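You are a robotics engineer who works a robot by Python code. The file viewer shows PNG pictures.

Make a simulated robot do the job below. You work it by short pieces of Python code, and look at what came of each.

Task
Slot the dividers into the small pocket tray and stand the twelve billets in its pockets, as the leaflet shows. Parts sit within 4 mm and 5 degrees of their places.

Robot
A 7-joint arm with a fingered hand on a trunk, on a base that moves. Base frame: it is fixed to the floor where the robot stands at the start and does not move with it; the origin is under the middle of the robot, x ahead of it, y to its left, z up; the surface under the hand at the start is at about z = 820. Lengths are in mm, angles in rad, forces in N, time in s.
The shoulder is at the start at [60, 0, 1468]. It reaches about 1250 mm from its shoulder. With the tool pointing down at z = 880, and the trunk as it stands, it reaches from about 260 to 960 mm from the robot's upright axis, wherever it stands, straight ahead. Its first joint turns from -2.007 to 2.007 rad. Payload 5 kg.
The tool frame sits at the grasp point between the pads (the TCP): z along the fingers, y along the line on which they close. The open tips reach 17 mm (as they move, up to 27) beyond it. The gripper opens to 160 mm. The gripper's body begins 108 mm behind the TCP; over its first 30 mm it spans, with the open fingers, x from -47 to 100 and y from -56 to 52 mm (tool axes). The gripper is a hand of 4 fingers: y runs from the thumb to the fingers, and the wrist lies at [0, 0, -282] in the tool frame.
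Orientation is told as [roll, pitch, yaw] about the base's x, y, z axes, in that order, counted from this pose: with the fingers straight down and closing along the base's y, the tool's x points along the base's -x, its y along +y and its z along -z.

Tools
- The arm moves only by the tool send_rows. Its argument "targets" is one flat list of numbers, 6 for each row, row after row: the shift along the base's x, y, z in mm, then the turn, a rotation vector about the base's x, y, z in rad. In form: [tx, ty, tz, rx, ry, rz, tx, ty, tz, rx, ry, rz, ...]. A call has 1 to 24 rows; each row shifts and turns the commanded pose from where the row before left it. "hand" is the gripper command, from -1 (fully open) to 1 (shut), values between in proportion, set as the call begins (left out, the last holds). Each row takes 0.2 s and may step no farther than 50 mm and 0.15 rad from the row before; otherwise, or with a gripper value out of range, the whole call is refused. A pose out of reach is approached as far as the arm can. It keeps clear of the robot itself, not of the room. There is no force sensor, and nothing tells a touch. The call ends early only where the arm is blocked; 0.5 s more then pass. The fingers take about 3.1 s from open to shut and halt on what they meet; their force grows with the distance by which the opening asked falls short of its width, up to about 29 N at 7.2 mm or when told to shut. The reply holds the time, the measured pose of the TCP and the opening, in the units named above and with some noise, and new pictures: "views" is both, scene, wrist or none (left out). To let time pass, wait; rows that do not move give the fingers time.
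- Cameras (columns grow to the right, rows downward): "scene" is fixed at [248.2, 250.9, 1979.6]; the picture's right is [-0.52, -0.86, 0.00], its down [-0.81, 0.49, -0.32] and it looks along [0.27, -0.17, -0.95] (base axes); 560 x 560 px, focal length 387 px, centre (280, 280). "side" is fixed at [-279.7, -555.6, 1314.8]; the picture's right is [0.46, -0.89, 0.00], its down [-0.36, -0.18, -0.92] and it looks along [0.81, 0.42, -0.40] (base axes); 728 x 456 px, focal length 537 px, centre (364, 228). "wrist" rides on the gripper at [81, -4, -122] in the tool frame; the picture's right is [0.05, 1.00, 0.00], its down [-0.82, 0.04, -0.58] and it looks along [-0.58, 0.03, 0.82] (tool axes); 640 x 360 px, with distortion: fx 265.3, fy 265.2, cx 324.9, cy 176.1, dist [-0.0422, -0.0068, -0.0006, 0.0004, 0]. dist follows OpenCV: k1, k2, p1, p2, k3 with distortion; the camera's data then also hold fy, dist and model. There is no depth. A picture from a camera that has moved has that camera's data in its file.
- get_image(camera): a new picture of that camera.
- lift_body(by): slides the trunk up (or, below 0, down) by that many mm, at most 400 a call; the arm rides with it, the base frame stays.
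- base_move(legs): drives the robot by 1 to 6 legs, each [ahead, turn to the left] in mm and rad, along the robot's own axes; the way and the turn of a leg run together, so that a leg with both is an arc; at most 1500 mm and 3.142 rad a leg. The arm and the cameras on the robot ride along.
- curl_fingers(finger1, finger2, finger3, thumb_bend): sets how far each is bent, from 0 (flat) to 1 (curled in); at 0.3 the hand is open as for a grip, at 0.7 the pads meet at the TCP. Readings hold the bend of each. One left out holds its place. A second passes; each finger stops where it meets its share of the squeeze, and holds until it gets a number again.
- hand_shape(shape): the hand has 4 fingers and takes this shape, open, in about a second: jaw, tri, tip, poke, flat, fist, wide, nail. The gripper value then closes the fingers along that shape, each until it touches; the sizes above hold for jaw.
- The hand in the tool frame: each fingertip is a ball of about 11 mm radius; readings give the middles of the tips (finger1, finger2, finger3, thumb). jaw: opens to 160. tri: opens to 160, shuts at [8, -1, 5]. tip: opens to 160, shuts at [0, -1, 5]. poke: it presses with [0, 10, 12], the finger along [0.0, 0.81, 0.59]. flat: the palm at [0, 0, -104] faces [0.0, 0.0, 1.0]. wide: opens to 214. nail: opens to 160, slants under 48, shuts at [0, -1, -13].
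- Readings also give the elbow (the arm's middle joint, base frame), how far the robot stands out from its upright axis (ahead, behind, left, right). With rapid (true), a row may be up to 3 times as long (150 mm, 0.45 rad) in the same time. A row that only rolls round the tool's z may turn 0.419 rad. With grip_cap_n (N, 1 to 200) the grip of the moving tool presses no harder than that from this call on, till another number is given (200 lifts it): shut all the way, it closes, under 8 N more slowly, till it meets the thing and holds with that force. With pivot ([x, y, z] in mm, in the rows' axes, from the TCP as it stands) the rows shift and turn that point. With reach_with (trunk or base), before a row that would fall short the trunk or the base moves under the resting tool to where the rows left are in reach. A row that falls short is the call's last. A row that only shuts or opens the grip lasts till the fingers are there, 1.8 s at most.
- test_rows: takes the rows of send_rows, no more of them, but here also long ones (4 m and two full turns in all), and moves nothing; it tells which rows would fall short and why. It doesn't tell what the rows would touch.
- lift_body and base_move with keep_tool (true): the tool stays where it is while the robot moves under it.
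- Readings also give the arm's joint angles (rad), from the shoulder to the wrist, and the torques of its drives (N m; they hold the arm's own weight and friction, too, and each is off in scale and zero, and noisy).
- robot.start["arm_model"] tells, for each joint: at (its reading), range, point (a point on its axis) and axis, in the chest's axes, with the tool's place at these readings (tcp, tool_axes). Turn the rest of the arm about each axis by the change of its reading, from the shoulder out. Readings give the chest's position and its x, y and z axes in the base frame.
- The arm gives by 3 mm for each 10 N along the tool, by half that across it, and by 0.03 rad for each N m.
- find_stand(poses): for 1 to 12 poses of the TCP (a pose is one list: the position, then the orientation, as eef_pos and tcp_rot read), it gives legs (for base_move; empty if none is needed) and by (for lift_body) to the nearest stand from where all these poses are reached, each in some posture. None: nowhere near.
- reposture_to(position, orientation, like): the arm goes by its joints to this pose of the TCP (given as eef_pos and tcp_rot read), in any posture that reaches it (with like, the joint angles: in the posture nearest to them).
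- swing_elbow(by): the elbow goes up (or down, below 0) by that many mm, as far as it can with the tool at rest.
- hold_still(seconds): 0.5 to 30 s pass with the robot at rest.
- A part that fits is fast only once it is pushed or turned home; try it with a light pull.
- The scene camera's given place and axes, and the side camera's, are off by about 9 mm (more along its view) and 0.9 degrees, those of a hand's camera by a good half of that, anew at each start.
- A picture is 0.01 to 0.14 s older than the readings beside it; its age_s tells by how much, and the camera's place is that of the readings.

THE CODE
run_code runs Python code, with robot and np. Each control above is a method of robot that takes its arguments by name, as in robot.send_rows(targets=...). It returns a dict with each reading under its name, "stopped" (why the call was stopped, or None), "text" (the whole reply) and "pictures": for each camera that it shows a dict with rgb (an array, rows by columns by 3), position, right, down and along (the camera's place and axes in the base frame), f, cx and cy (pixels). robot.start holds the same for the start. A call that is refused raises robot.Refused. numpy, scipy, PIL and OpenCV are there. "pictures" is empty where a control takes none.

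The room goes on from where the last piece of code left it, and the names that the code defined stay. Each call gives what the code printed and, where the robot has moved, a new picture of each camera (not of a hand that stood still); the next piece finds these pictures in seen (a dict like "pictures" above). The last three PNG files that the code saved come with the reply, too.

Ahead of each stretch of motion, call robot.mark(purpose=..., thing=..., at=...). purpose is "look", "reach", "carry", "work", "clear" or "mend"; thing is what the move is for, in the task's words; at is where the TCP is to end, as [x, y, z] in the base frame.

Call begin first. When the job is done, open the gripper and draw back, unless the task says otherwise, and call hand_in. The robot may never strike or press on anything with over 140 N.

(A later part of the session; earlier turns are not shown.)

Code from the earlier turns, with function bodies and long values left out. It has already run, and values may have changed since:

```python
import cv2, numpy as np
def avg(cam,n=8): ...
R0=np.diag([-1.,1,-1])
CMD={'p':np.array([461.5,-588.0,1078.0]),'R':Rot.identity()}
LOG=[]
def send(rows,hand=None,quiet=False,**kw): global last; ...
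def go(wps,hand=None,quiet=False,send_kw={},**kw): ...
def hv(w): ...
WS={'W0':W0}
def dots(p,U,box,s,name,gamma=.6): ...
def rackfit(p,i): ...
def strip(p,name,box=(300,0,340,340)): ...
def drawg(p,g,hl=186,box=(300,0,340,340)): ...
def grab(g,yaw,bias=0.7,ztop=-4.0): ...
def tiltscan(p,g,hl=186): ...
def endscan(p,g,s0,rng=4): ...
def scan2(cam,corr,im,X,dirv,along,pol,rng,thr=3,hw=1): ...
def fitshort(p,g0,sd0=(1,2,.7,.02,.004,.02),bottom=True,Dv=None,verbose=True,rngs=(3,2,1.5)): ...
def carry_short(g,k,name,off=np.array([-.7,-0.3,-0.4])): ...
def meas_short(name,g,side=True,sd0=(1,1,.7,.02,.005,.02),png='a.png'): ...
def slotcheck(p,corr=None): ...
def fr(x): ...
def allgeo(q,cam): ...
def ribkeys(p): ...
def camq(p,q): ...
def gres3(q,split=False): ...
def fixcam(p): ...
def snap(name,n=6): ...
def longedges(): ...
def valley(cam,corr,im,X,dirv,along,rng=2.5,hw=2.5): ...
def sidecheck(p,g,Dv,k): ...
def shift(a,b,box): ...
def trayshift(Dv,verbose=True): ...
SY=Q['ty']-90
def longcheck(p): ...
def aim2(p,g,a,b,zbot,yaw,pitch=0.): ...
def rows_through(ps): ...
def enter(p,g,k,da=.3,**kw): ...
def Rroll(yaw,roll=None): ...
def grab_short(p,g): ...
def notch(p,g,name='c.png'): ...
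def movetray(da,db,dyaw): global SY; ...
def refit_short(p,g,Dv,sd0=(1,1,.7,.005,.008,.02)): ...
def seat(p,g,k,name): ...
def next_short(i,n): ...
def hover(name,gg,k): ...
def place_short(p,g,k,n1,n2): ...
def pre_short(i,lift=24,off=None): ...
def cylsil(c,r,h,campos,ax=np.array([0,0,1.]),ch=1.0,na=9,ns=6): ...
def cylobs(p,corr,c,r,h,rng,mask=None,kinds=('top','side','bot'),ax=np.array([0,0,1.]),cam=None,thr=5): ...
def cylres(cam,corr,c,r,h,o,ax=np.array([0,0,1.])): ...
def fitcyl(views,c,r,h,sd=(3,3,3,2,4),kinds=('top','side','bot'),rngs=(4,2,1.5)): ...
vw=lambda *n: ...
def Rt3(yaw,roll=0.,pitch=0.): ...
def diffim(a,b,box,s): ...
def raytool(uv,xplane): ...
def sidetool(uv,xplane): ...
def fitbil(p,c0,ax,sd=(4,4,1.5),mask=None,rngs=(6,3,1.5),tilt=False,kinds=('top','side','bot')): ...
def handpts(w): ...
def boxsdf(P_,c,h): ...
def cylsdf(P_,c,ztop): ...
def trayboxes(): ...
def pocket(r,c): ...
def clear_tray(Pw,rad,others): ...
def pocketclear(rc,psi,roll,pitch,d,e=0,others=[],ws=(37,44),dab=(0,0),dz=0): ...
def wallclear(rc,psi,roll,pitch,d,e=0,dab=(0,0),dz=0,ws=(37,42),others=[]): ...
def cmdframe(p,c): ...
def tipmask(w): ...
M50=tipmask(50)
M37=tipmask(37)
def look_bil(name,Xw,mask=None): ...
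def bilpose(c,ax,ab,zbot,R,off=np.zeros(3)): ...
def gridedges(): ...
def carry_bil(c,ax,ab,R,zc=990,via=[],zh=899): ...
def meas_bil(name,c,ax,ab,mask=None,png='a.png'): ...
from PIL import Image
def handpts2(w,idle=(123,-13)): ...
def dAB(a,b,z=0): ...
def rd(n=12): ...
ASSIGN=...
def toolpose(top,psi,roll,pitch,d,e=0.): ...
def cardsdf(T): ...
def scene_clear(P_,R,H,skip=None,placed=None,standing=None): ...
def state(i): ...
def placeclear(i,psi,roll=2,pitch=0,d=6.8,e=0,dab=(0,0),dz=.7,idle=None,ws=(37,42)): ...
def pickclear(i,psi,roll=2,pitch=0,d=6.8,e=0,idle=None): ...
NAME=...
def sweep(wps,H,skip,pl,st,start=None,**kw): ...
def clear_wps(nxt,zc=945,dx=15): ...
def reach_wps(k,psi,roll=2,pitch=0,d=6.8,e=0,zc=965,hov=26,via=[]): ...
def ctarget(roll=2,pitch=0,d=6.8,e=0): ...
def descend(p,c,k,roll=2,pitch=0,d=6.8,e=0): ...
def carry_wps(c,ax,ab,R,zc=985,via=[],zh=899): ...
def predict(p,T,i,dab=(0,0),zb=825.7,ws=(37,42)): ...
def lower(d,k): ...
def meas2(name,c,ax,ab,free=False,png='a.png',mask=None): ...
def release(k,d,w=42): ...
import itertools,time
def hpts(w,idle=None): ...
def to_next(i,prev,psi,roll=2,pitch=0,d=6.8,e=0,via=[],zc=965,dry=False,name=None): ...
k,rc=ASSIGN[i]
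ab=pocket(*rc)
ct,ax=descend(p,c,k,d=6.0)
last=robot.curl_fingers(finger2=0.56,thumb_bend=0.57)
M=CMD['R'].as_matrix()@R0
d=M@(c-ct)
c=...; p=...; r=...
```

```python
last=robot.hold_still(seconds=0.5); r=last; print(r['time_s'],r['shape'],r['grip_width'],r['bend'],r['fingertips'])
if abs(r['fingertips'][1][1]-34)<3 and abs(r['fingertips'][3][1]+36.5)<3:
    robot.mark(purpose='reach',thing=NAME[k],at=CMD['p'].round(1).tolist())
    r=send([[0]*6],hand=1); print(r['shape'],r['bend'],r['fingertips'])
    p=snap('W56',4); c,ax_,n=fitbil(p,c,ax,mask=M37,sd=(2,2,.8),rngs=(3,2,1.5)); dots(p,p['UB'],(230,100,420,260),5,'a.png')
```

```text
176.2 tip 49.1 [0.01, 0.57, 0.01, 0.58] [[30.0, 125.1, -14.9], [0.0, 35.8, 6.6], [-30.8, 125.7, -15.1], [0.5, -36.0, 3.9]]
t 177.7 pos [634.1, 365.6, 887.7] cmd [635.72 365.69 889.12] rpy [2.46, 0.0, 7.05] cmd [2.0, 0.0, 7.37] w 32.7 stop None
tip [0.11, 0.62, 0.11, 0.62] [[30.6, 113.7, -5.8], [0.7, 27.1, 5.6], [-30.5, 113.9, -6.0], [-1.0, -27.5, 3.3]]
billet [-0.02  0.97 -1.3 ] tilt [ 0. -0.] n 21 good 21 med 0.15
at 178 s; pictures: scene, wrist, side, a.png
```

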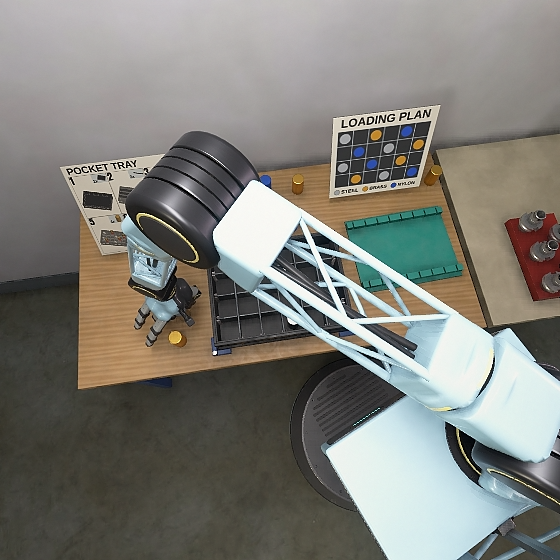

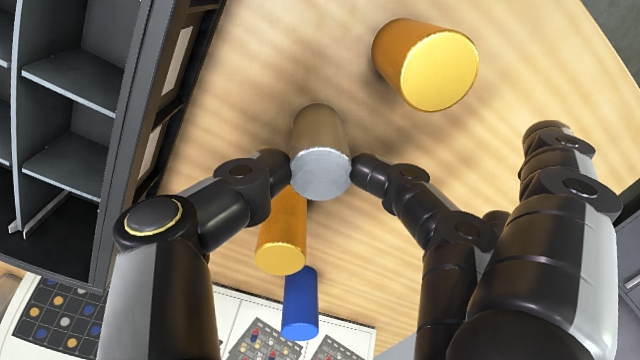

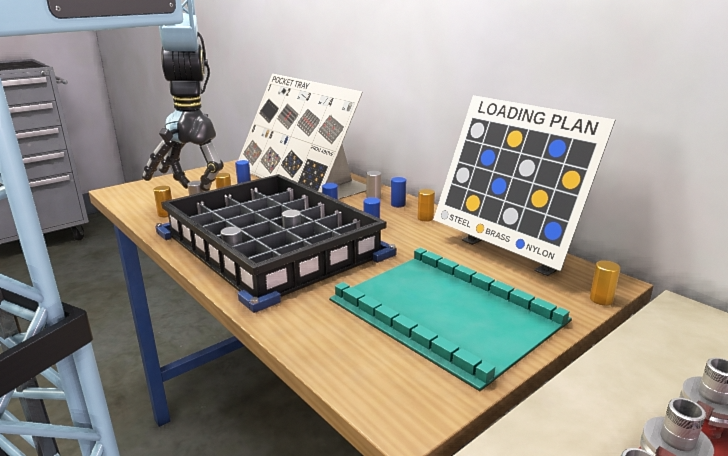

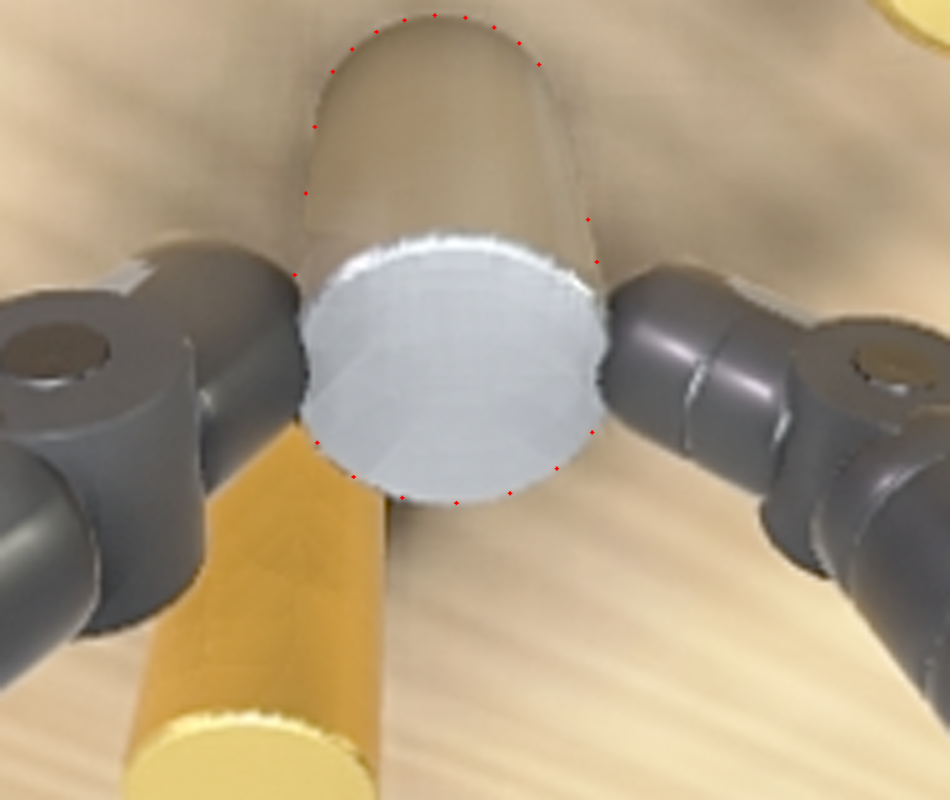

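```python
def handpts3(w,idle=None,sh=0.):
    H=handpts(w); act=(abs(H[:,0])<15)&(H[:,2]>-60); H[act,1]+=1.2*(w<40)+.3
    if idle:
        S_=[]
        for x in(-30,30):
            a=np.array([x,idle[0],idle[1]]); b=np.array([x,42,-112.])
            for t in np.linspace(0,1,24): S_.append(np.r_[a*(1-t)+b*t,10.8+2*t])
        H=np.r_[H,S_]
    return H
HC={}
def hpts(w,idle=None):
    key=(w,idle)
    if key not in HC: HC[key]=handpts3(w,idle)
    return HC[key]
t0=time.time()
for i,fams,dab in((2,((48,-1,1),(-132,1,-1)),(-1,-1)),):
  for psi0,sp,se in fams:
    res=[]
    for dpsi,pitch,roll,e in itertools.product(range(-16,19,2),(-10,0,10,20),(0,3,6,9),(5,7,9,11)):
        w0=round(2*np.sqrt(30**2-e**2)-23)
        a=placeclear(i,psi0+dpsi,roll,sp*pitch,6.0,se*e,dab,1.0,ws=(w0,w0+3),idle=(99,3))
        res.append((min(a[0],a[1]+2.5,a[2],a[3]),psi0+dpsi,roll,sp*pitch,se*e,a.round(1).tolist()))
    res.sort(reverse=True); print(ASSIGN[i],psi0)
    for e in(5,7,9,11):
        for r_ in [x for x in res if abs(x[4])==e][:4]: print('  ',np.round(r_[0],1),r_[1:])
print(time.time()-t0)
```

```text
('sB', (0, 0)) 48
   -0.4 (38, 9, -10, 5, [-0.4, -2.4, 36.1, 93.0])
   -1.2 (36, 9, -10, 5, [-1.2, -2.4, 35.5, 93.8])
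   -1.3 (34, 9, -20, 5, [-1.3, -2.2, 38.4, 93.4])
   -1.5 (38, 9, 0, 5, [-1.5, -2.5, 31.2, 92.2])
   0.0 (36, 9, -10, 7, [0.0, -2.4, 36.2, 95.5])
   -0.1 (40, 9, 0, 7, [-0.1, -2.4, 33.0, 92.7])
   -0.2 (38, 9, 0, 7, [-0.2, -2.4, 31.8, 93.8])
   -0.8 (34, 9, -10, 7, [-0.8, -2.4, 35.7, 96.3])
   0.2 (36, 9, -10, 9, [0.3, -2.3, 36.9, 97.3])
   0.2 (34, 9, -10, 9, [0.5, -2.3, 36.3, 98.1])
   0.2 (40, 9, 0, 9, [0.5, -2.3, 33.9, 94.3])
   0.2 (38, 9, 0, 9, [1.2, -2.3, 32.5, 95.5])
   0.6 (56, 6, -20, 11, [0.6, -0.7, 4.6, 91.4])
   0.6 (56, 3, -10, 11, [0.6, -1.3, 7.5, 92.2])
   0.5 (36, 6, 0, 11, [0.6, -2.0, 26.2, 100.0])
   0.3 (32, 9, -10, 11, [0.9, -2.2, 36.1, 100.8])
('sB', (0, 0)) -132
   -0.1 (-122, 9, 10, -5, [-0.1, -2.3, 14.3, 35.7])
   -0.2 (-120, 9, 20, -5, [-0.2, -2.0, 10.6, 39.7])
   -0.2 (-124, 9, 10, -5, [-0.2, -2.0, 16.4, 37.9])
   -0.6 (-126, 9, 10, -5, [-0.6, -1.8, 18.8, 40.4])
   0.5 (-120, 9, 20, -7, [0.8, -2.0, 11.1, 40.9])
   0.4 (-124, 9, 10, -7, [1.3, -2.1, 17.2, 39.2])
   0.3 (-122, 9, 10, -7, [1.1, -2.2, 14.8, 36.9])
   0.3 (-124, 9, 0, -7, [0.5, -2.2, 18.9, 32.6])
   0.8 (-122, 6, 10, -9, [1.2, -1.7, 12.8, 33.5])
   0.6 (-124, 6, 0, -9, [1.1, -1.9, 16.5, 29.8])
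   0.4 (-116, 9, 20, -9, [0.5, -2.1, 7.5, 37.8])
   0.4 (-118, 9, 20, -9, [1.4, -2.1, 9.4, 39.8])
   0.8 (-126, 6, -10, -11, [1.6, -1.7, 21.0, 27.6])
   0.8 (-128, 6, -10, -11, [0.9, -1.7, 21.0, 30.4])
   0.6 (-118, 6, 10, -11, [0.6, -1.6, 8.8, 30.5])
   0.6 (-120, 6, 10, -11, [1.5, -1.9, 11.0, 32.4])
6.357724189758301
at 178 s; pictures: none, as the robot has not moved
```

```python
r=send([[0]*6]*5,grip_cap_n=14); print(r['bend'],r['fingertips'])
last=robot.hold_still(seconds=1.0); r=last; print(r['time_s'],r['grip_width'],r['bend'],r['fingertips'])
p=snap('W57',4); c,ax_,n=fitbil(p,c,ax,mask=M37,sd=(2,2,.8),rngs=(3,2,1.5)); dots(p,p['UB'],(230,100,420,260),5,'a.png')
```

```text
t 178.9 pos [634.1, 365.7, 888.2] cmd [635.72 365.69 889.12] rpy [2.46, 0.0, 7.05] cmd [2.0, 0.0, 7.37] w 32.5 stop None
[0.27, 0.62, 0.27, 0.62] [[29.9, 95.7, 4.2], [0.7, 27.1, 5.6], [-30.2, 93.6, 4.2], [0.5, -27.0, 4.5]]
179.9 32.6 [0.27, 0.62, 0.27, 0.62] [[29.9, 95.7, 4.2], [0.7, 27.1, 5.6], [-30.2, 93.6, 4.2], [0.5, -27.0, 4.5]]
billet [ 0.07  0.94 -1.13] tilt [ 0. -0.] n 21 good 21 med 0.13
at 180 s; pictures: scene, wrist, side, a.png
```

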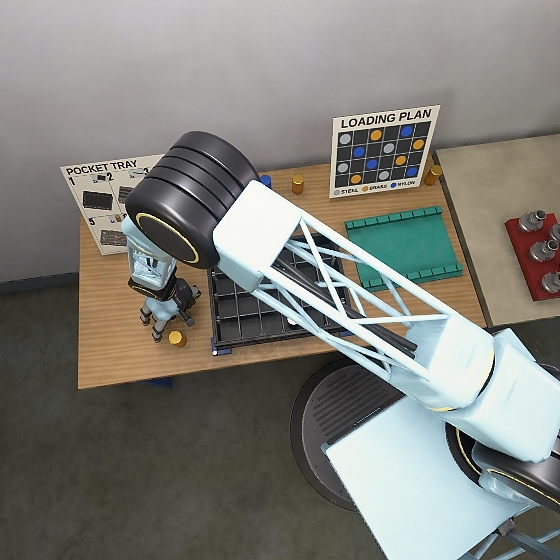

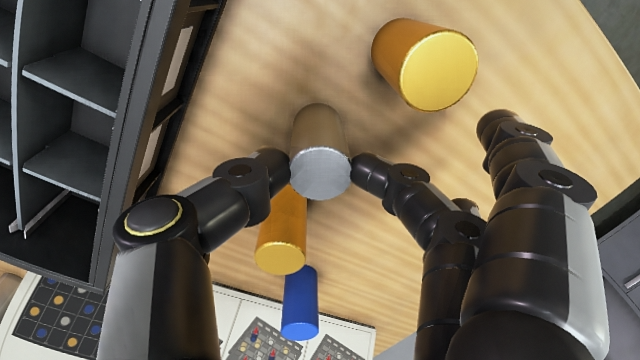

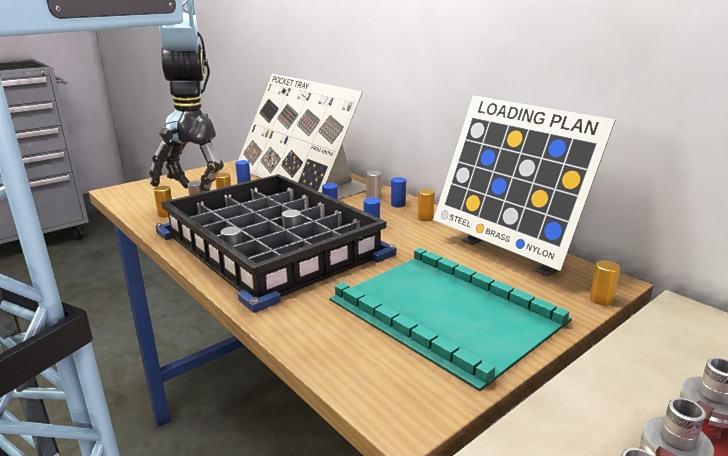

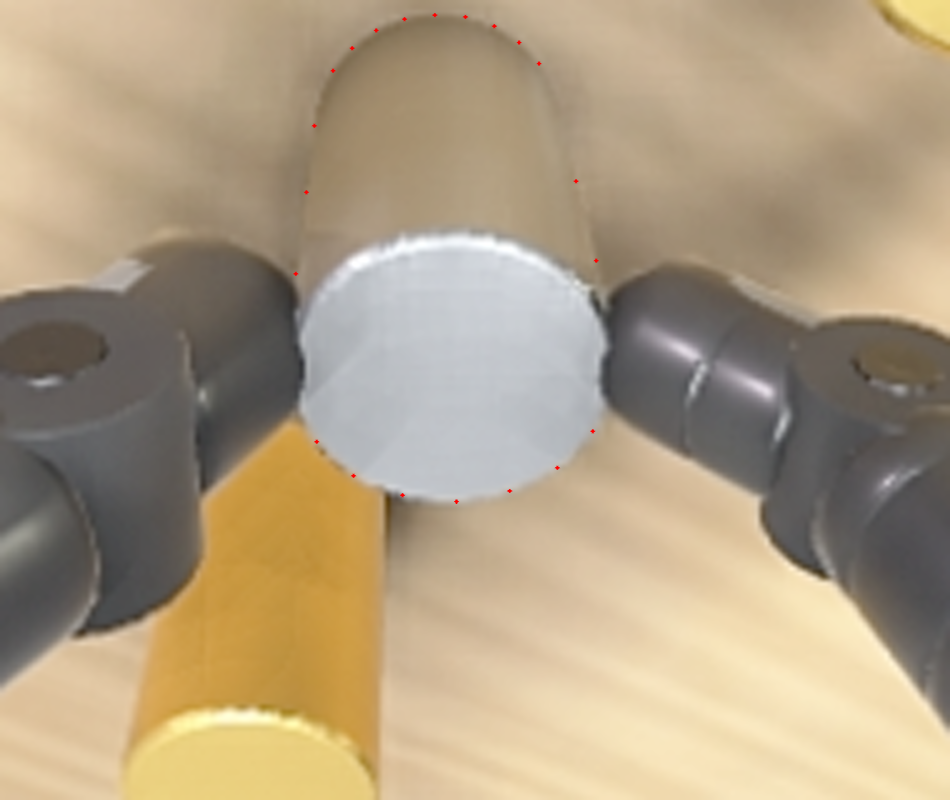

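```python
ID=(95,4.2)
for roll,pitch,e in((2,0,0),(6,10,-9),(9,10,-7),(9,0,9),(9,-10,7),(3,-10,7),(3,10,-7)):
    print('roll,pitch,e',roll,pitch,e)
    out=[]
    for psi in range(-180,180,10):
        a=pickclear(2,psi,roll,pitch,6,e); b=pickclear(2,psi,roll,pitch,6,e,idle=ID); m=np.minimum(a,b)
        out.append((psi,m[2].round(0),m[3].round(0)))
    print('  ',[(a,int(b),int(c_)) for a,b,c_ in out if min(b,c_)>0])
S=avg('scene',6); Image.fromarray(S['rgb'][130:290,150:350]).resize((1200,960),Image.BICUBIC).save('b.png')
D=avg('side',6); Image.fromarray(D['rgb'][60:260,230:480]).resize((1250,1000),Image.BICUBIC).save('c.png')
```

```text
roll,pitch,e 2 0 0
   []
roll,pitch,e 6 10 -9
   [(-20, 2, 7)]
roll,pitch,e 9 10 -7
   [(-20, 2, 12)]
roll,pitch,e 9 0 9
   [(80, 21, 3), (90, 24, 6), (100, 20, 2)]
roll,pitch,e 9 -10 7
   [(80, 16, 4), (90, 27, 6)]
roll,pitch,e 3 -10 7
   [(80, 3, 2), (90, 15, 16), (100, 12, 16), (110, 16, 15), (120, 28, 10), (130, 25, 3)]
roll,pitch,e 3 10 -7
   [(-20, 5, 4)]
at 180 s; pictures: b.png, c.png
```

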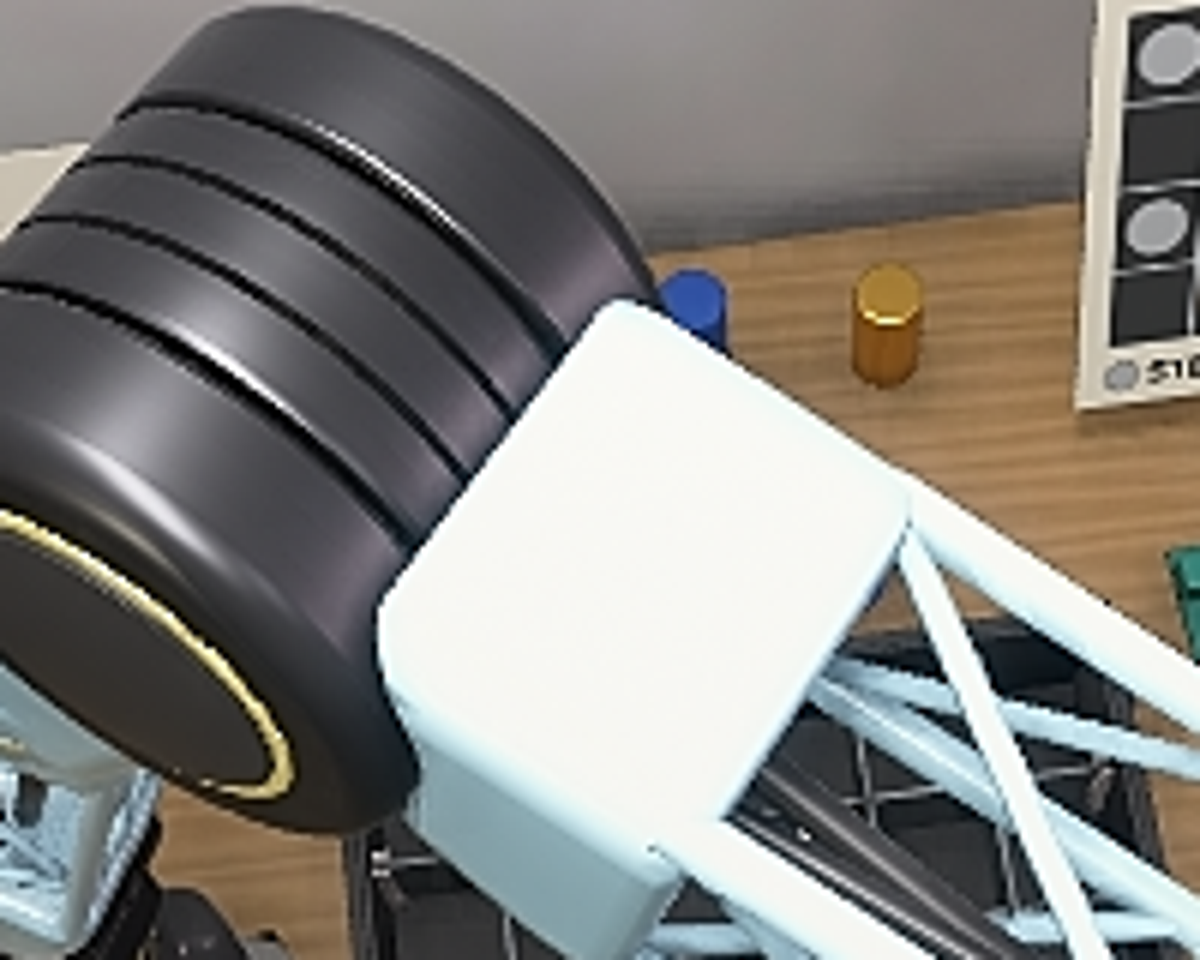

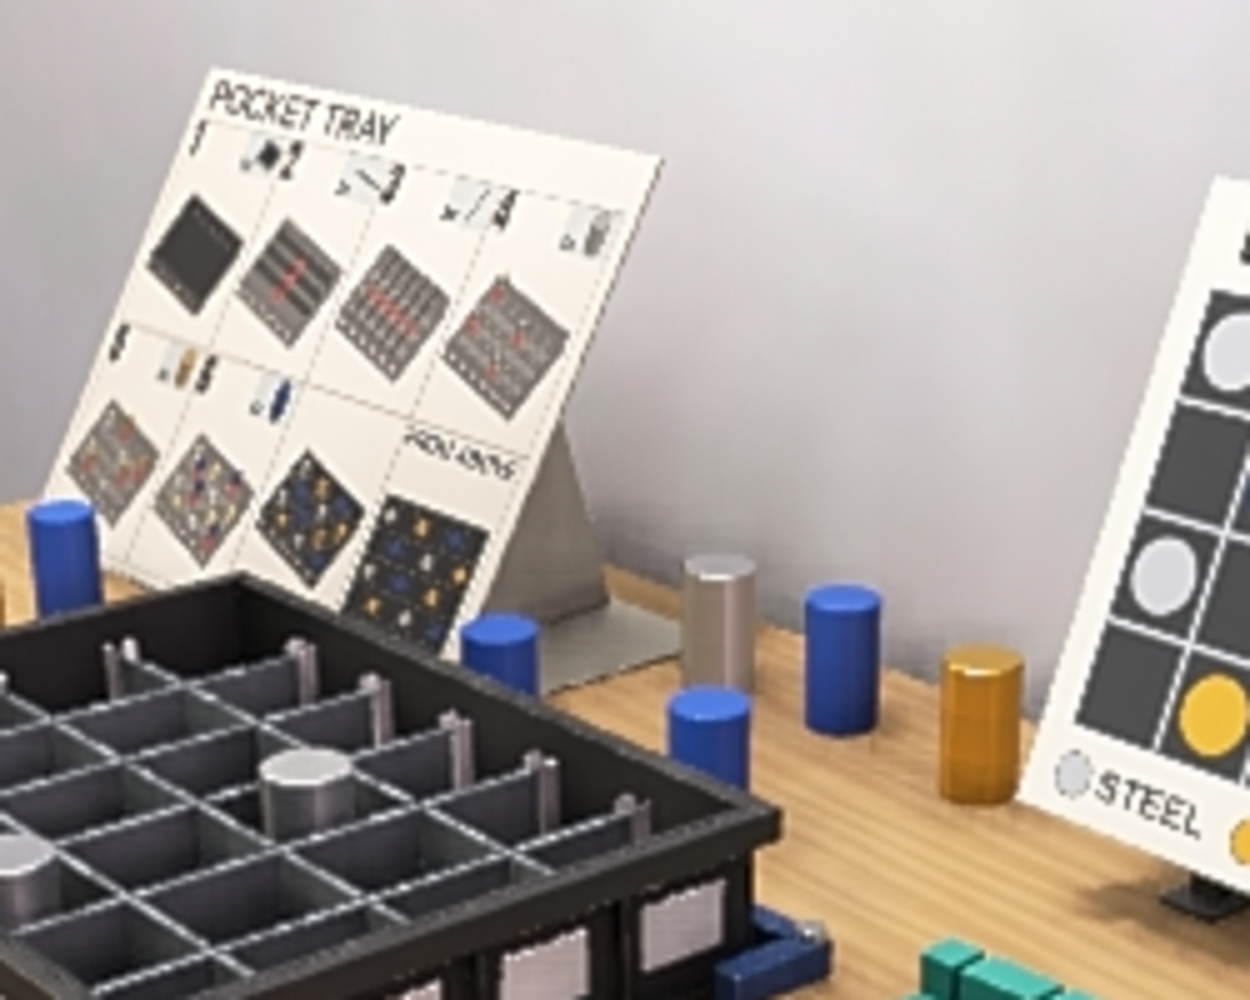

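```python
r=send([[0]*6]*2,grip_cap_n=200,hand=1); print(r['bend'],r['fingertips'])
p0=snap('W58',4)
last=robot.curl_fingers(finger1=0.02,finger3=0.02); LOG.append((dict(CMD),last)); r=last; print(r['time_s'],r['shape'],r['bend'],r['fingertips'],r['eef_pos'])
p=snap('W59',4); c,ax_,n=fitbil(p,c,ax,mask=M37,sd=(2,2,.8),rngs=(3,2,1.5))
Image.fromarray(np.concatenate([q['rgb'][125:215,220:420] for q in (WS['W56'],WS['W57'],p0,p)])).resize((800,1440),Image.BICUBIC).save('a.png')
```

```text
t 180.6 pos [634.2, 365.5, 888.0] cmd [635.72 365.69 889.12] rpy [2.46, 0.0, 7.05] cmd [2.0, 0.0, 7.37] w 31.8 stop None
[0.26, 0.62, 0.26, 0.63] [[30.4, 95.9, 3.7], [0.7, 27.1, 5.6], [-29.5, 95.6, 3.3], [0.5, -27.0, 4.5]]
181.6 fingers [0.02, 0.62, 0.05, 0.63] [[29.5, 123.6, -15.1], [0.7, 27.1, 5.6], [-30.5, 119.7, -10.0], [0.5, -27.0, 4.5]] [634.2, 365.5, 888.0]
billet [ 0.04  1.07 -1.2 ] tilt [ 0. -0.] n 21 good 21 med 0.17
at 182 s; pictures: scene, wrist, side, a.png
```

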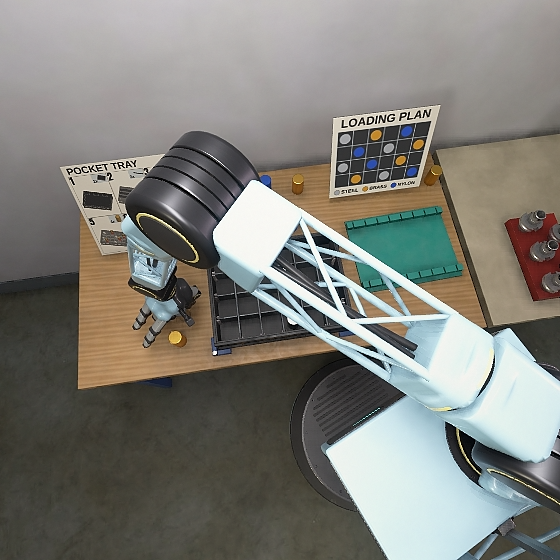

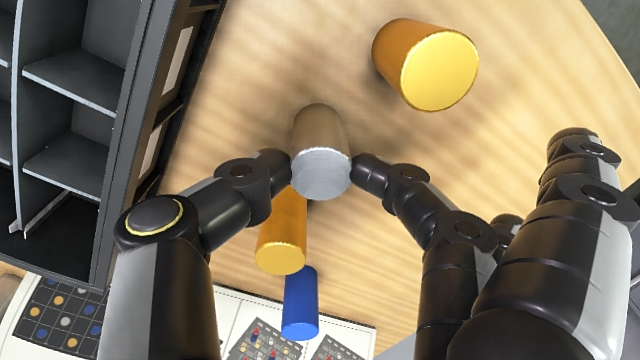

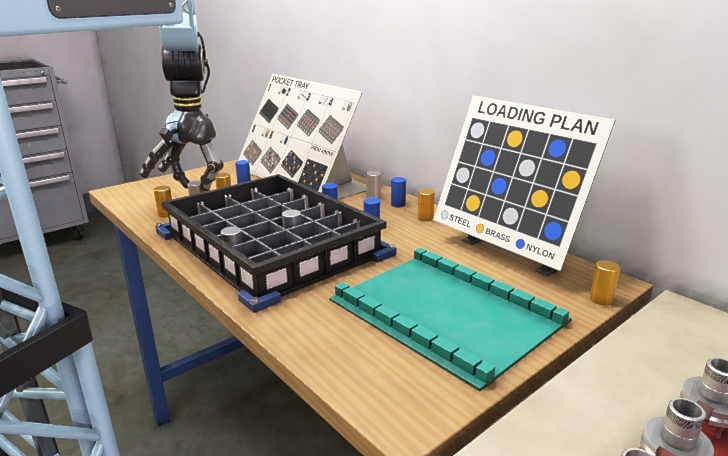

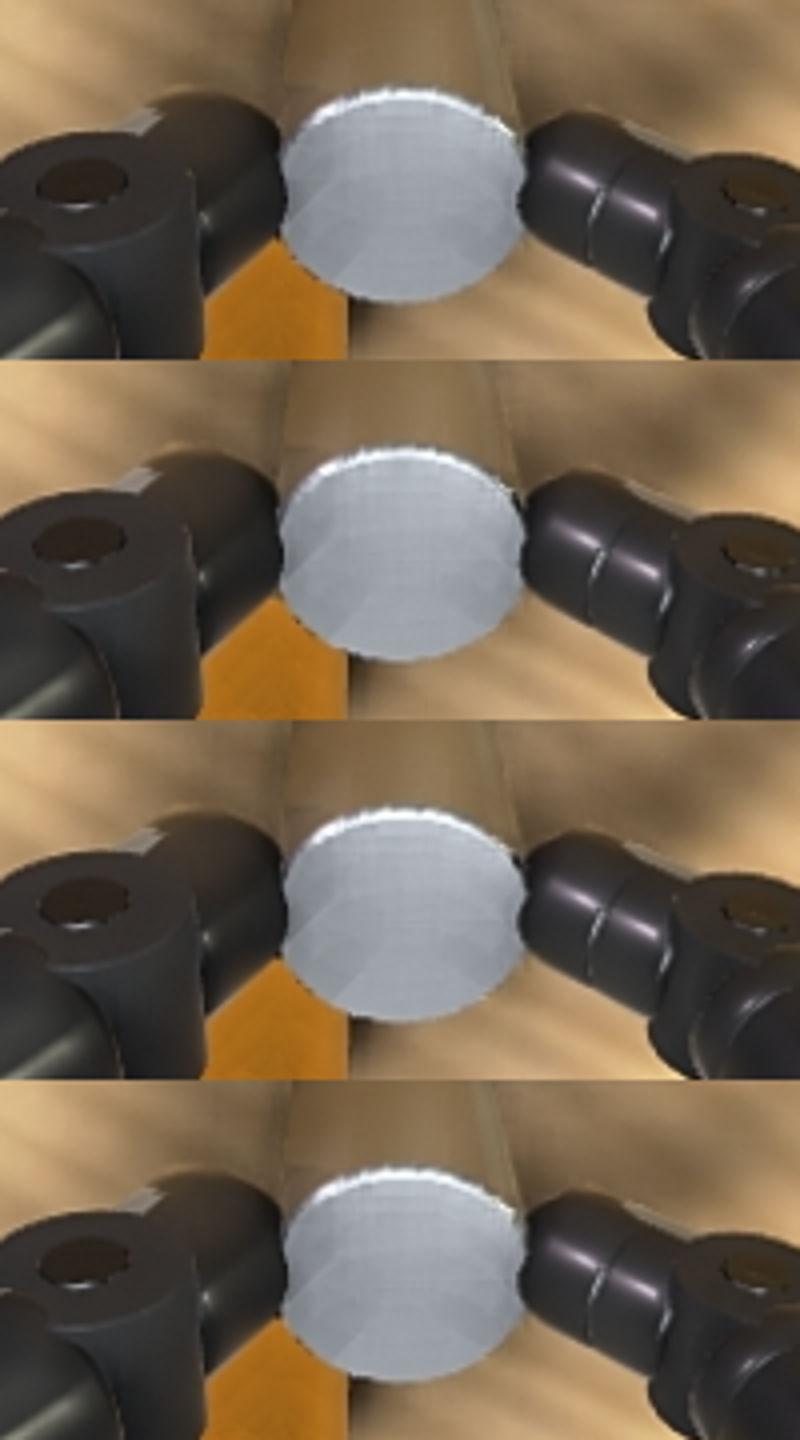

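```python
w,tp=carry_wps(c,ax,ab,Rt3(SY+88,2))
robot.mark(purpose='carry',thing=NAME[k],at=tp.round(1).tolist())
r=go([(CMD['p']+[0,0,14],CMD['R'])],acc=6); print(r['shape'],r['bend'],r['fingertips'])
p=snap('W60',4); c1,ax1,n=fitbil(p,c,ax,mask=M37,sd=(2,2,.8),rngs=(3,2,1.5),tilt=True)
if np.linalg.norm(c1-c)<1.5 and n>12:
    r=go(w,acc=10,vmax=38); print(r['shape'],r['fingertips'],r['bend'])
    p,c,ax,T=meas_bil('W61',c,ax,ab)
```

```text
t 182.7 pos [634.9, 366.8, 902.8] cmd [635.72 365.69 903.12] rpy [2.46, 0.0, 7.05] cmd [2.0, 0.0, 7.37] w 140.3 stop None
fingers [0.02, 0.62, 0.01, 0.63] [[29.5, 123.6, -15.1], [0.7, 27.1, 5.6], [-30.3, 124.0, -14.0], [0.5, -27.0, 4.5]]
billet [ 0.49  1.37 -1.49] tilt [0.58 0.08] n 22 good 22 med 0.12
t 185.8 pos [582.1, 244.1, 967.3] cmd [581.72 243.68 967.57] rpy [2.01, 0.11, 65.2] cmd [2.0, 0.0, 65.37] w 140.2 stop None
fingers [[30.3, 124.6, -13.9], [0.7, 27.1, 5.6], [-30.3, 124.0, -14.0], [0.5, -27.0, 4.5]] [0.02, 0.62, 0.01, 0.63]
billet [ 0.69  1.17 -1.74] tilt [ 0.28 -0.08] n 24 good 23 med 0.11
view fit n 208 med|e| 0.16 d [-0.98  0.05  1.15] [0.04 0.24 0.03]
true-cmd [ 0.61  0.55 -1.38] top [ -1.29  -0.47 967.98] bottom [ -1.22  -0.38 899.68]
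at 186 s; pictures: scene, wrist, side, a.png
```

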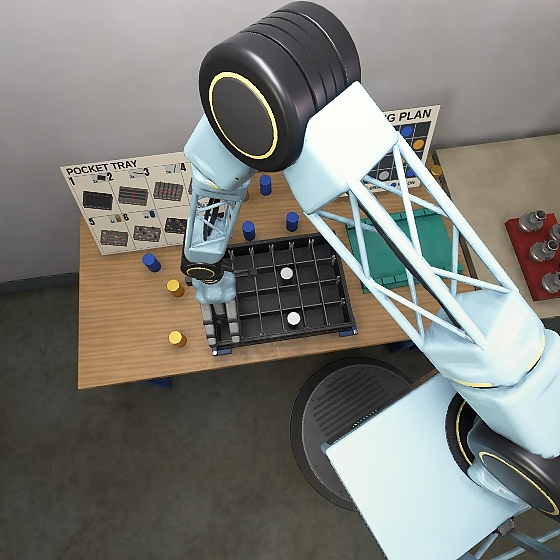

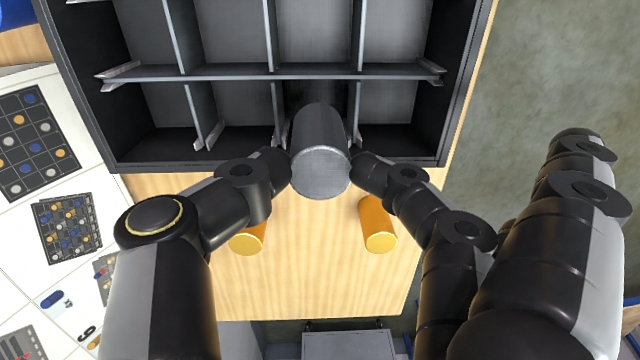

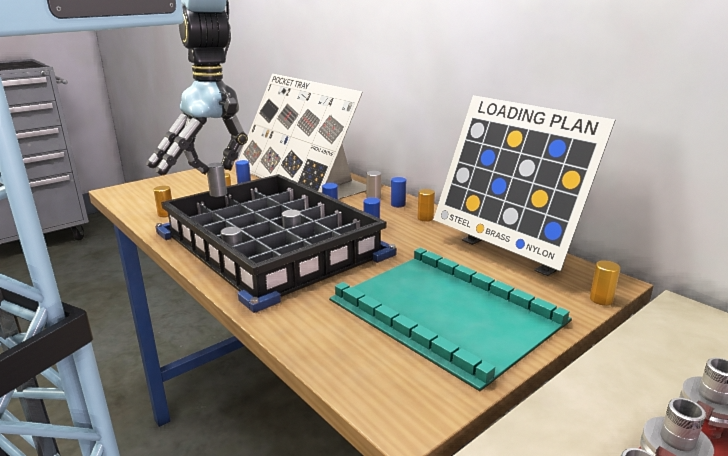

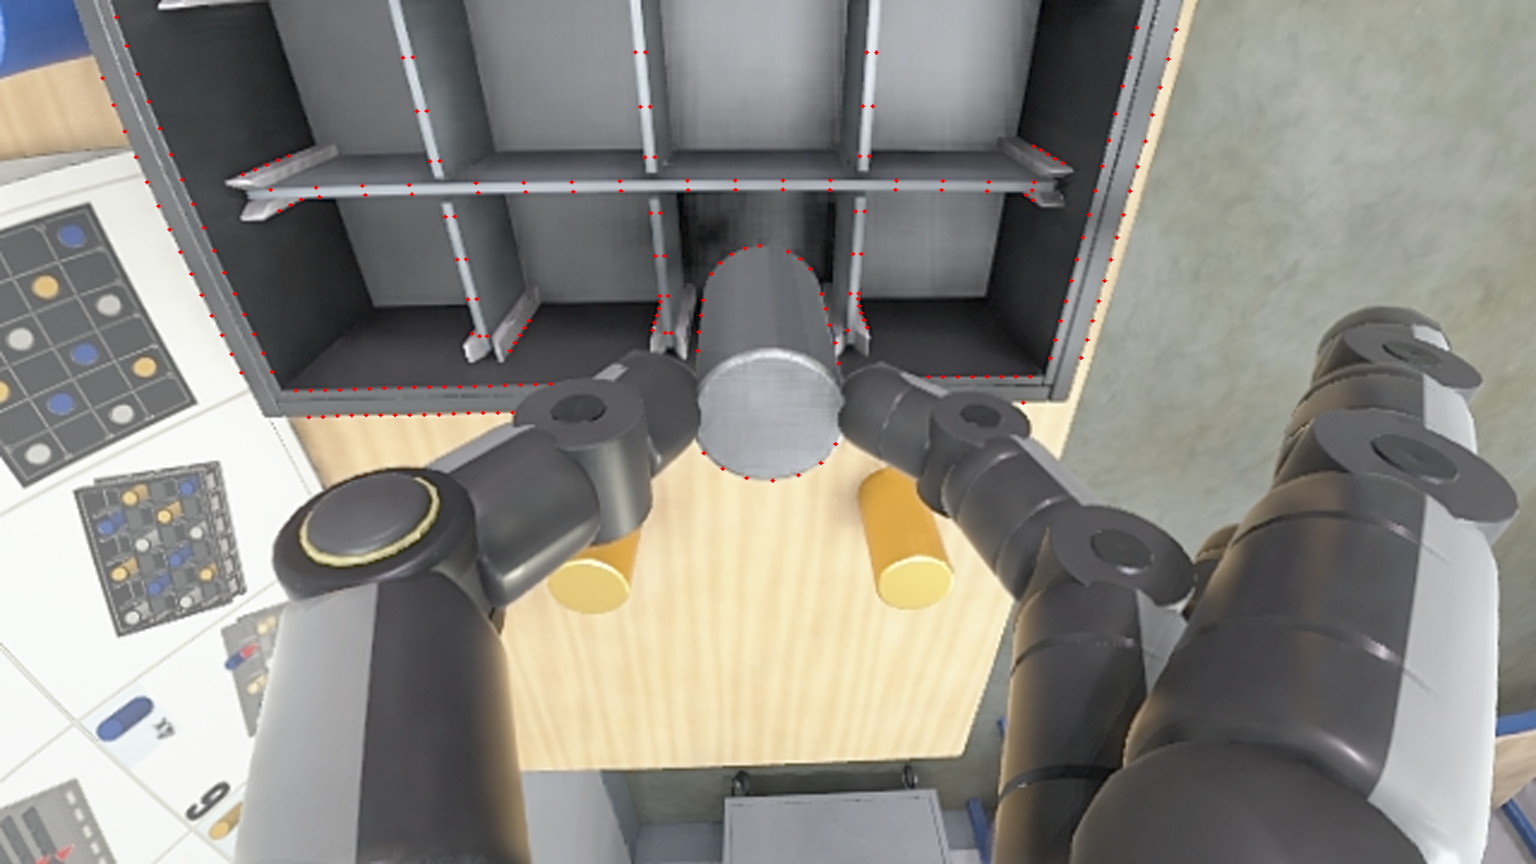

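```python
d=predict(p,T,1,dab=(.3,0),zb=826.2); d[2]-=1.3
lower(d,k); c0_,ax0_=c,ax; print(last['fingertips'])
p,c,ax,T=meas2('W62',c,ax,ab)
```

```text
d [  0.98   1.27 -73.48] clear [[4.7, -0.7, 95.5, 197.7], [4.7, 0.5, 95.5, 195.3]]
t 187.4 pos [582.8, 243.8, 893.0] cmd [582.69 244.95 892.79] rpy [2.06, 0.17, 64.97] cmd [2.0, 0.0, 65.37] w 140.2 stop None
[[30.3, 124.6, -13.9], [0.7, 27.1, 5.6], [-30.3, 124.0, -14.0], [0.5, -27.0, 4.5]]
billet [ 0.65  1.52 -1.76] tilt [0. 0.] n 17 good 17 med 0.07
view fit n 151 med|e| 0.18 d [-0.75 -1.13 -0.32] [-0.1   0.24  0.05]
true-cmd [ 0.31 -0.37 -0.15] top [ -0.65  -0.33 894.46] bottom [ -0.65  -0.22 826.16]
at 187 s; pictures: scene, wrist, side, a.png
```

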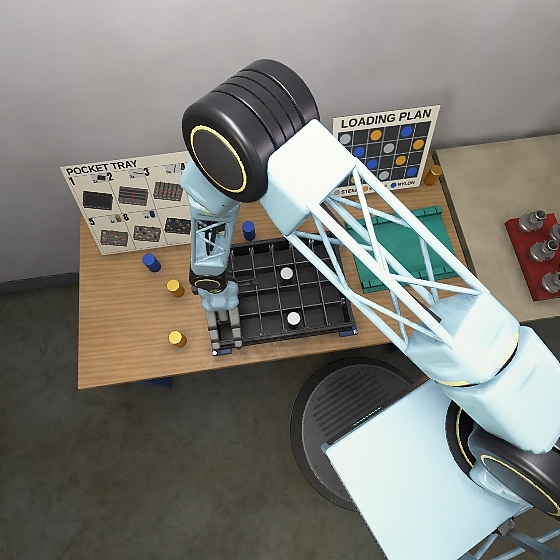

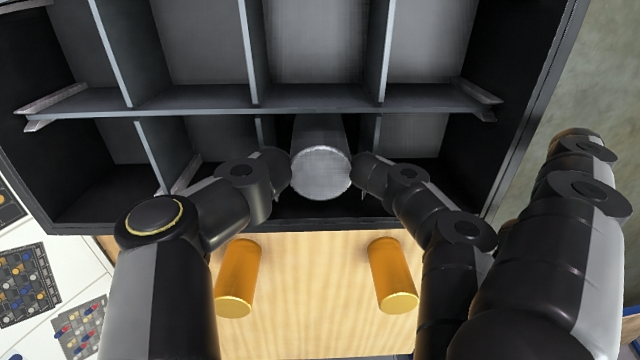

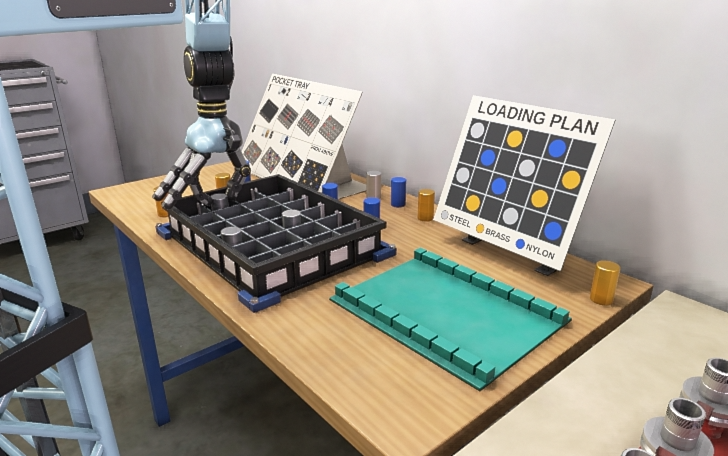

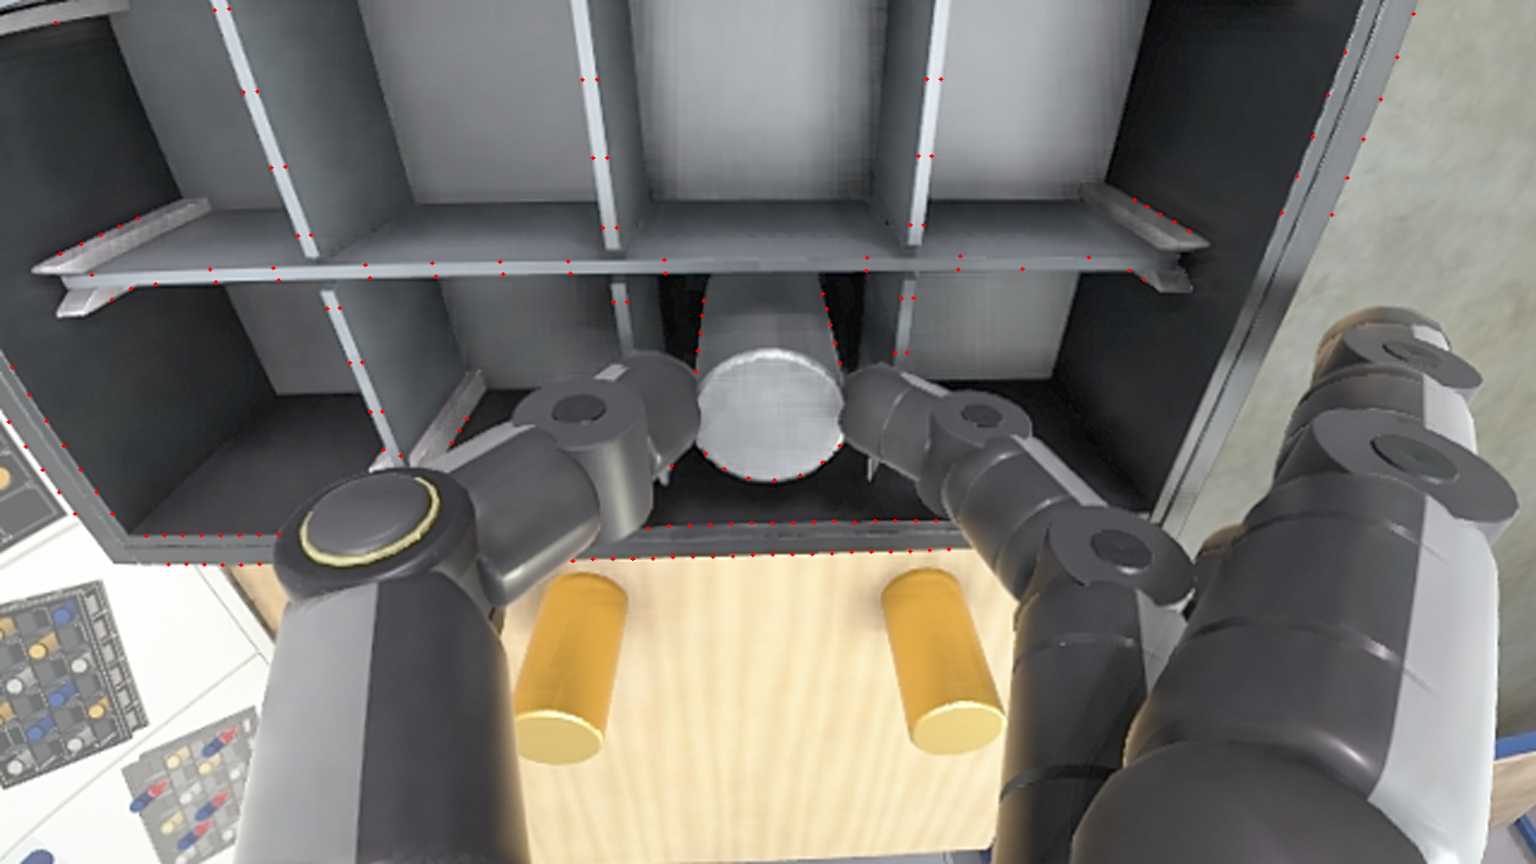

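```python
robot.mark(purpose='clear',thing=NAME[k],at=CMD['p'].round(1).tolist())
r=send([[0,0,-.7,0,0,0]],hand=hv(42)); print(r['shape'],r['fingertips'],r['bend'])
ims=[robot.get_image(camera='wrist')['pictures']['wrist']['rgb'] for _ in range(4)]
last=robot.hold_still(seconds=.5); r=last; print(r['time_s'],r['grip_width'],r['fingertips'],r['bend'])
p,c,ax,T=meas2('W63',c0_+[0,0,1],ax0_,ab,free=True)
Image.fromarray(np.concatenate([q[100:220,180:640] for q in [WS['W62']['rgb']]+ims+[p['rgb']]])).resize((920,1440),Image.BICUBIC).save('b.png')
```

```text
t 188.8 pos [581.7, 244.8, 891.1] cmd [582.69 244.95 892.09] rpy [2.01, 0.0, 65.2] cmd [2.0, 0.0, 65.37] w 41.3 stop None
tip [[30.3, 124.6, -13.9], [0.1, 31.1, 5.7], [-29.5, 125.2, -14.5], [0.1, -29.9, 2.8]] [0.02, 0.6, 0.01, 0.6]
189.3 41.3 [[30.3, 124.6, -13.9], [0.1, 31.1, 5.7], [-29.5, 125.2, -14.5], [-0.4, -31.0, 3.0]] [0.02, 0.6, 0.01, 0.6]
billet [ 0.8  -0.23 -2.99] tilt [0. 0.] n 17 good 17 med 0.11
view fit n 141 med|e| 0.18 d [-1.06 -0.22  0.08] [-0.11  0.18 -0.03]
on floor [  0.06  -0.26 893.33]
true-cmd [-1.15  0.56 -0.83] top [ -0.58  -0.24 894.24] bottom [ -0.44  -0.4  825.94]
at 189 s; pictures: scene, wrist, side, a.png, b.png
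```

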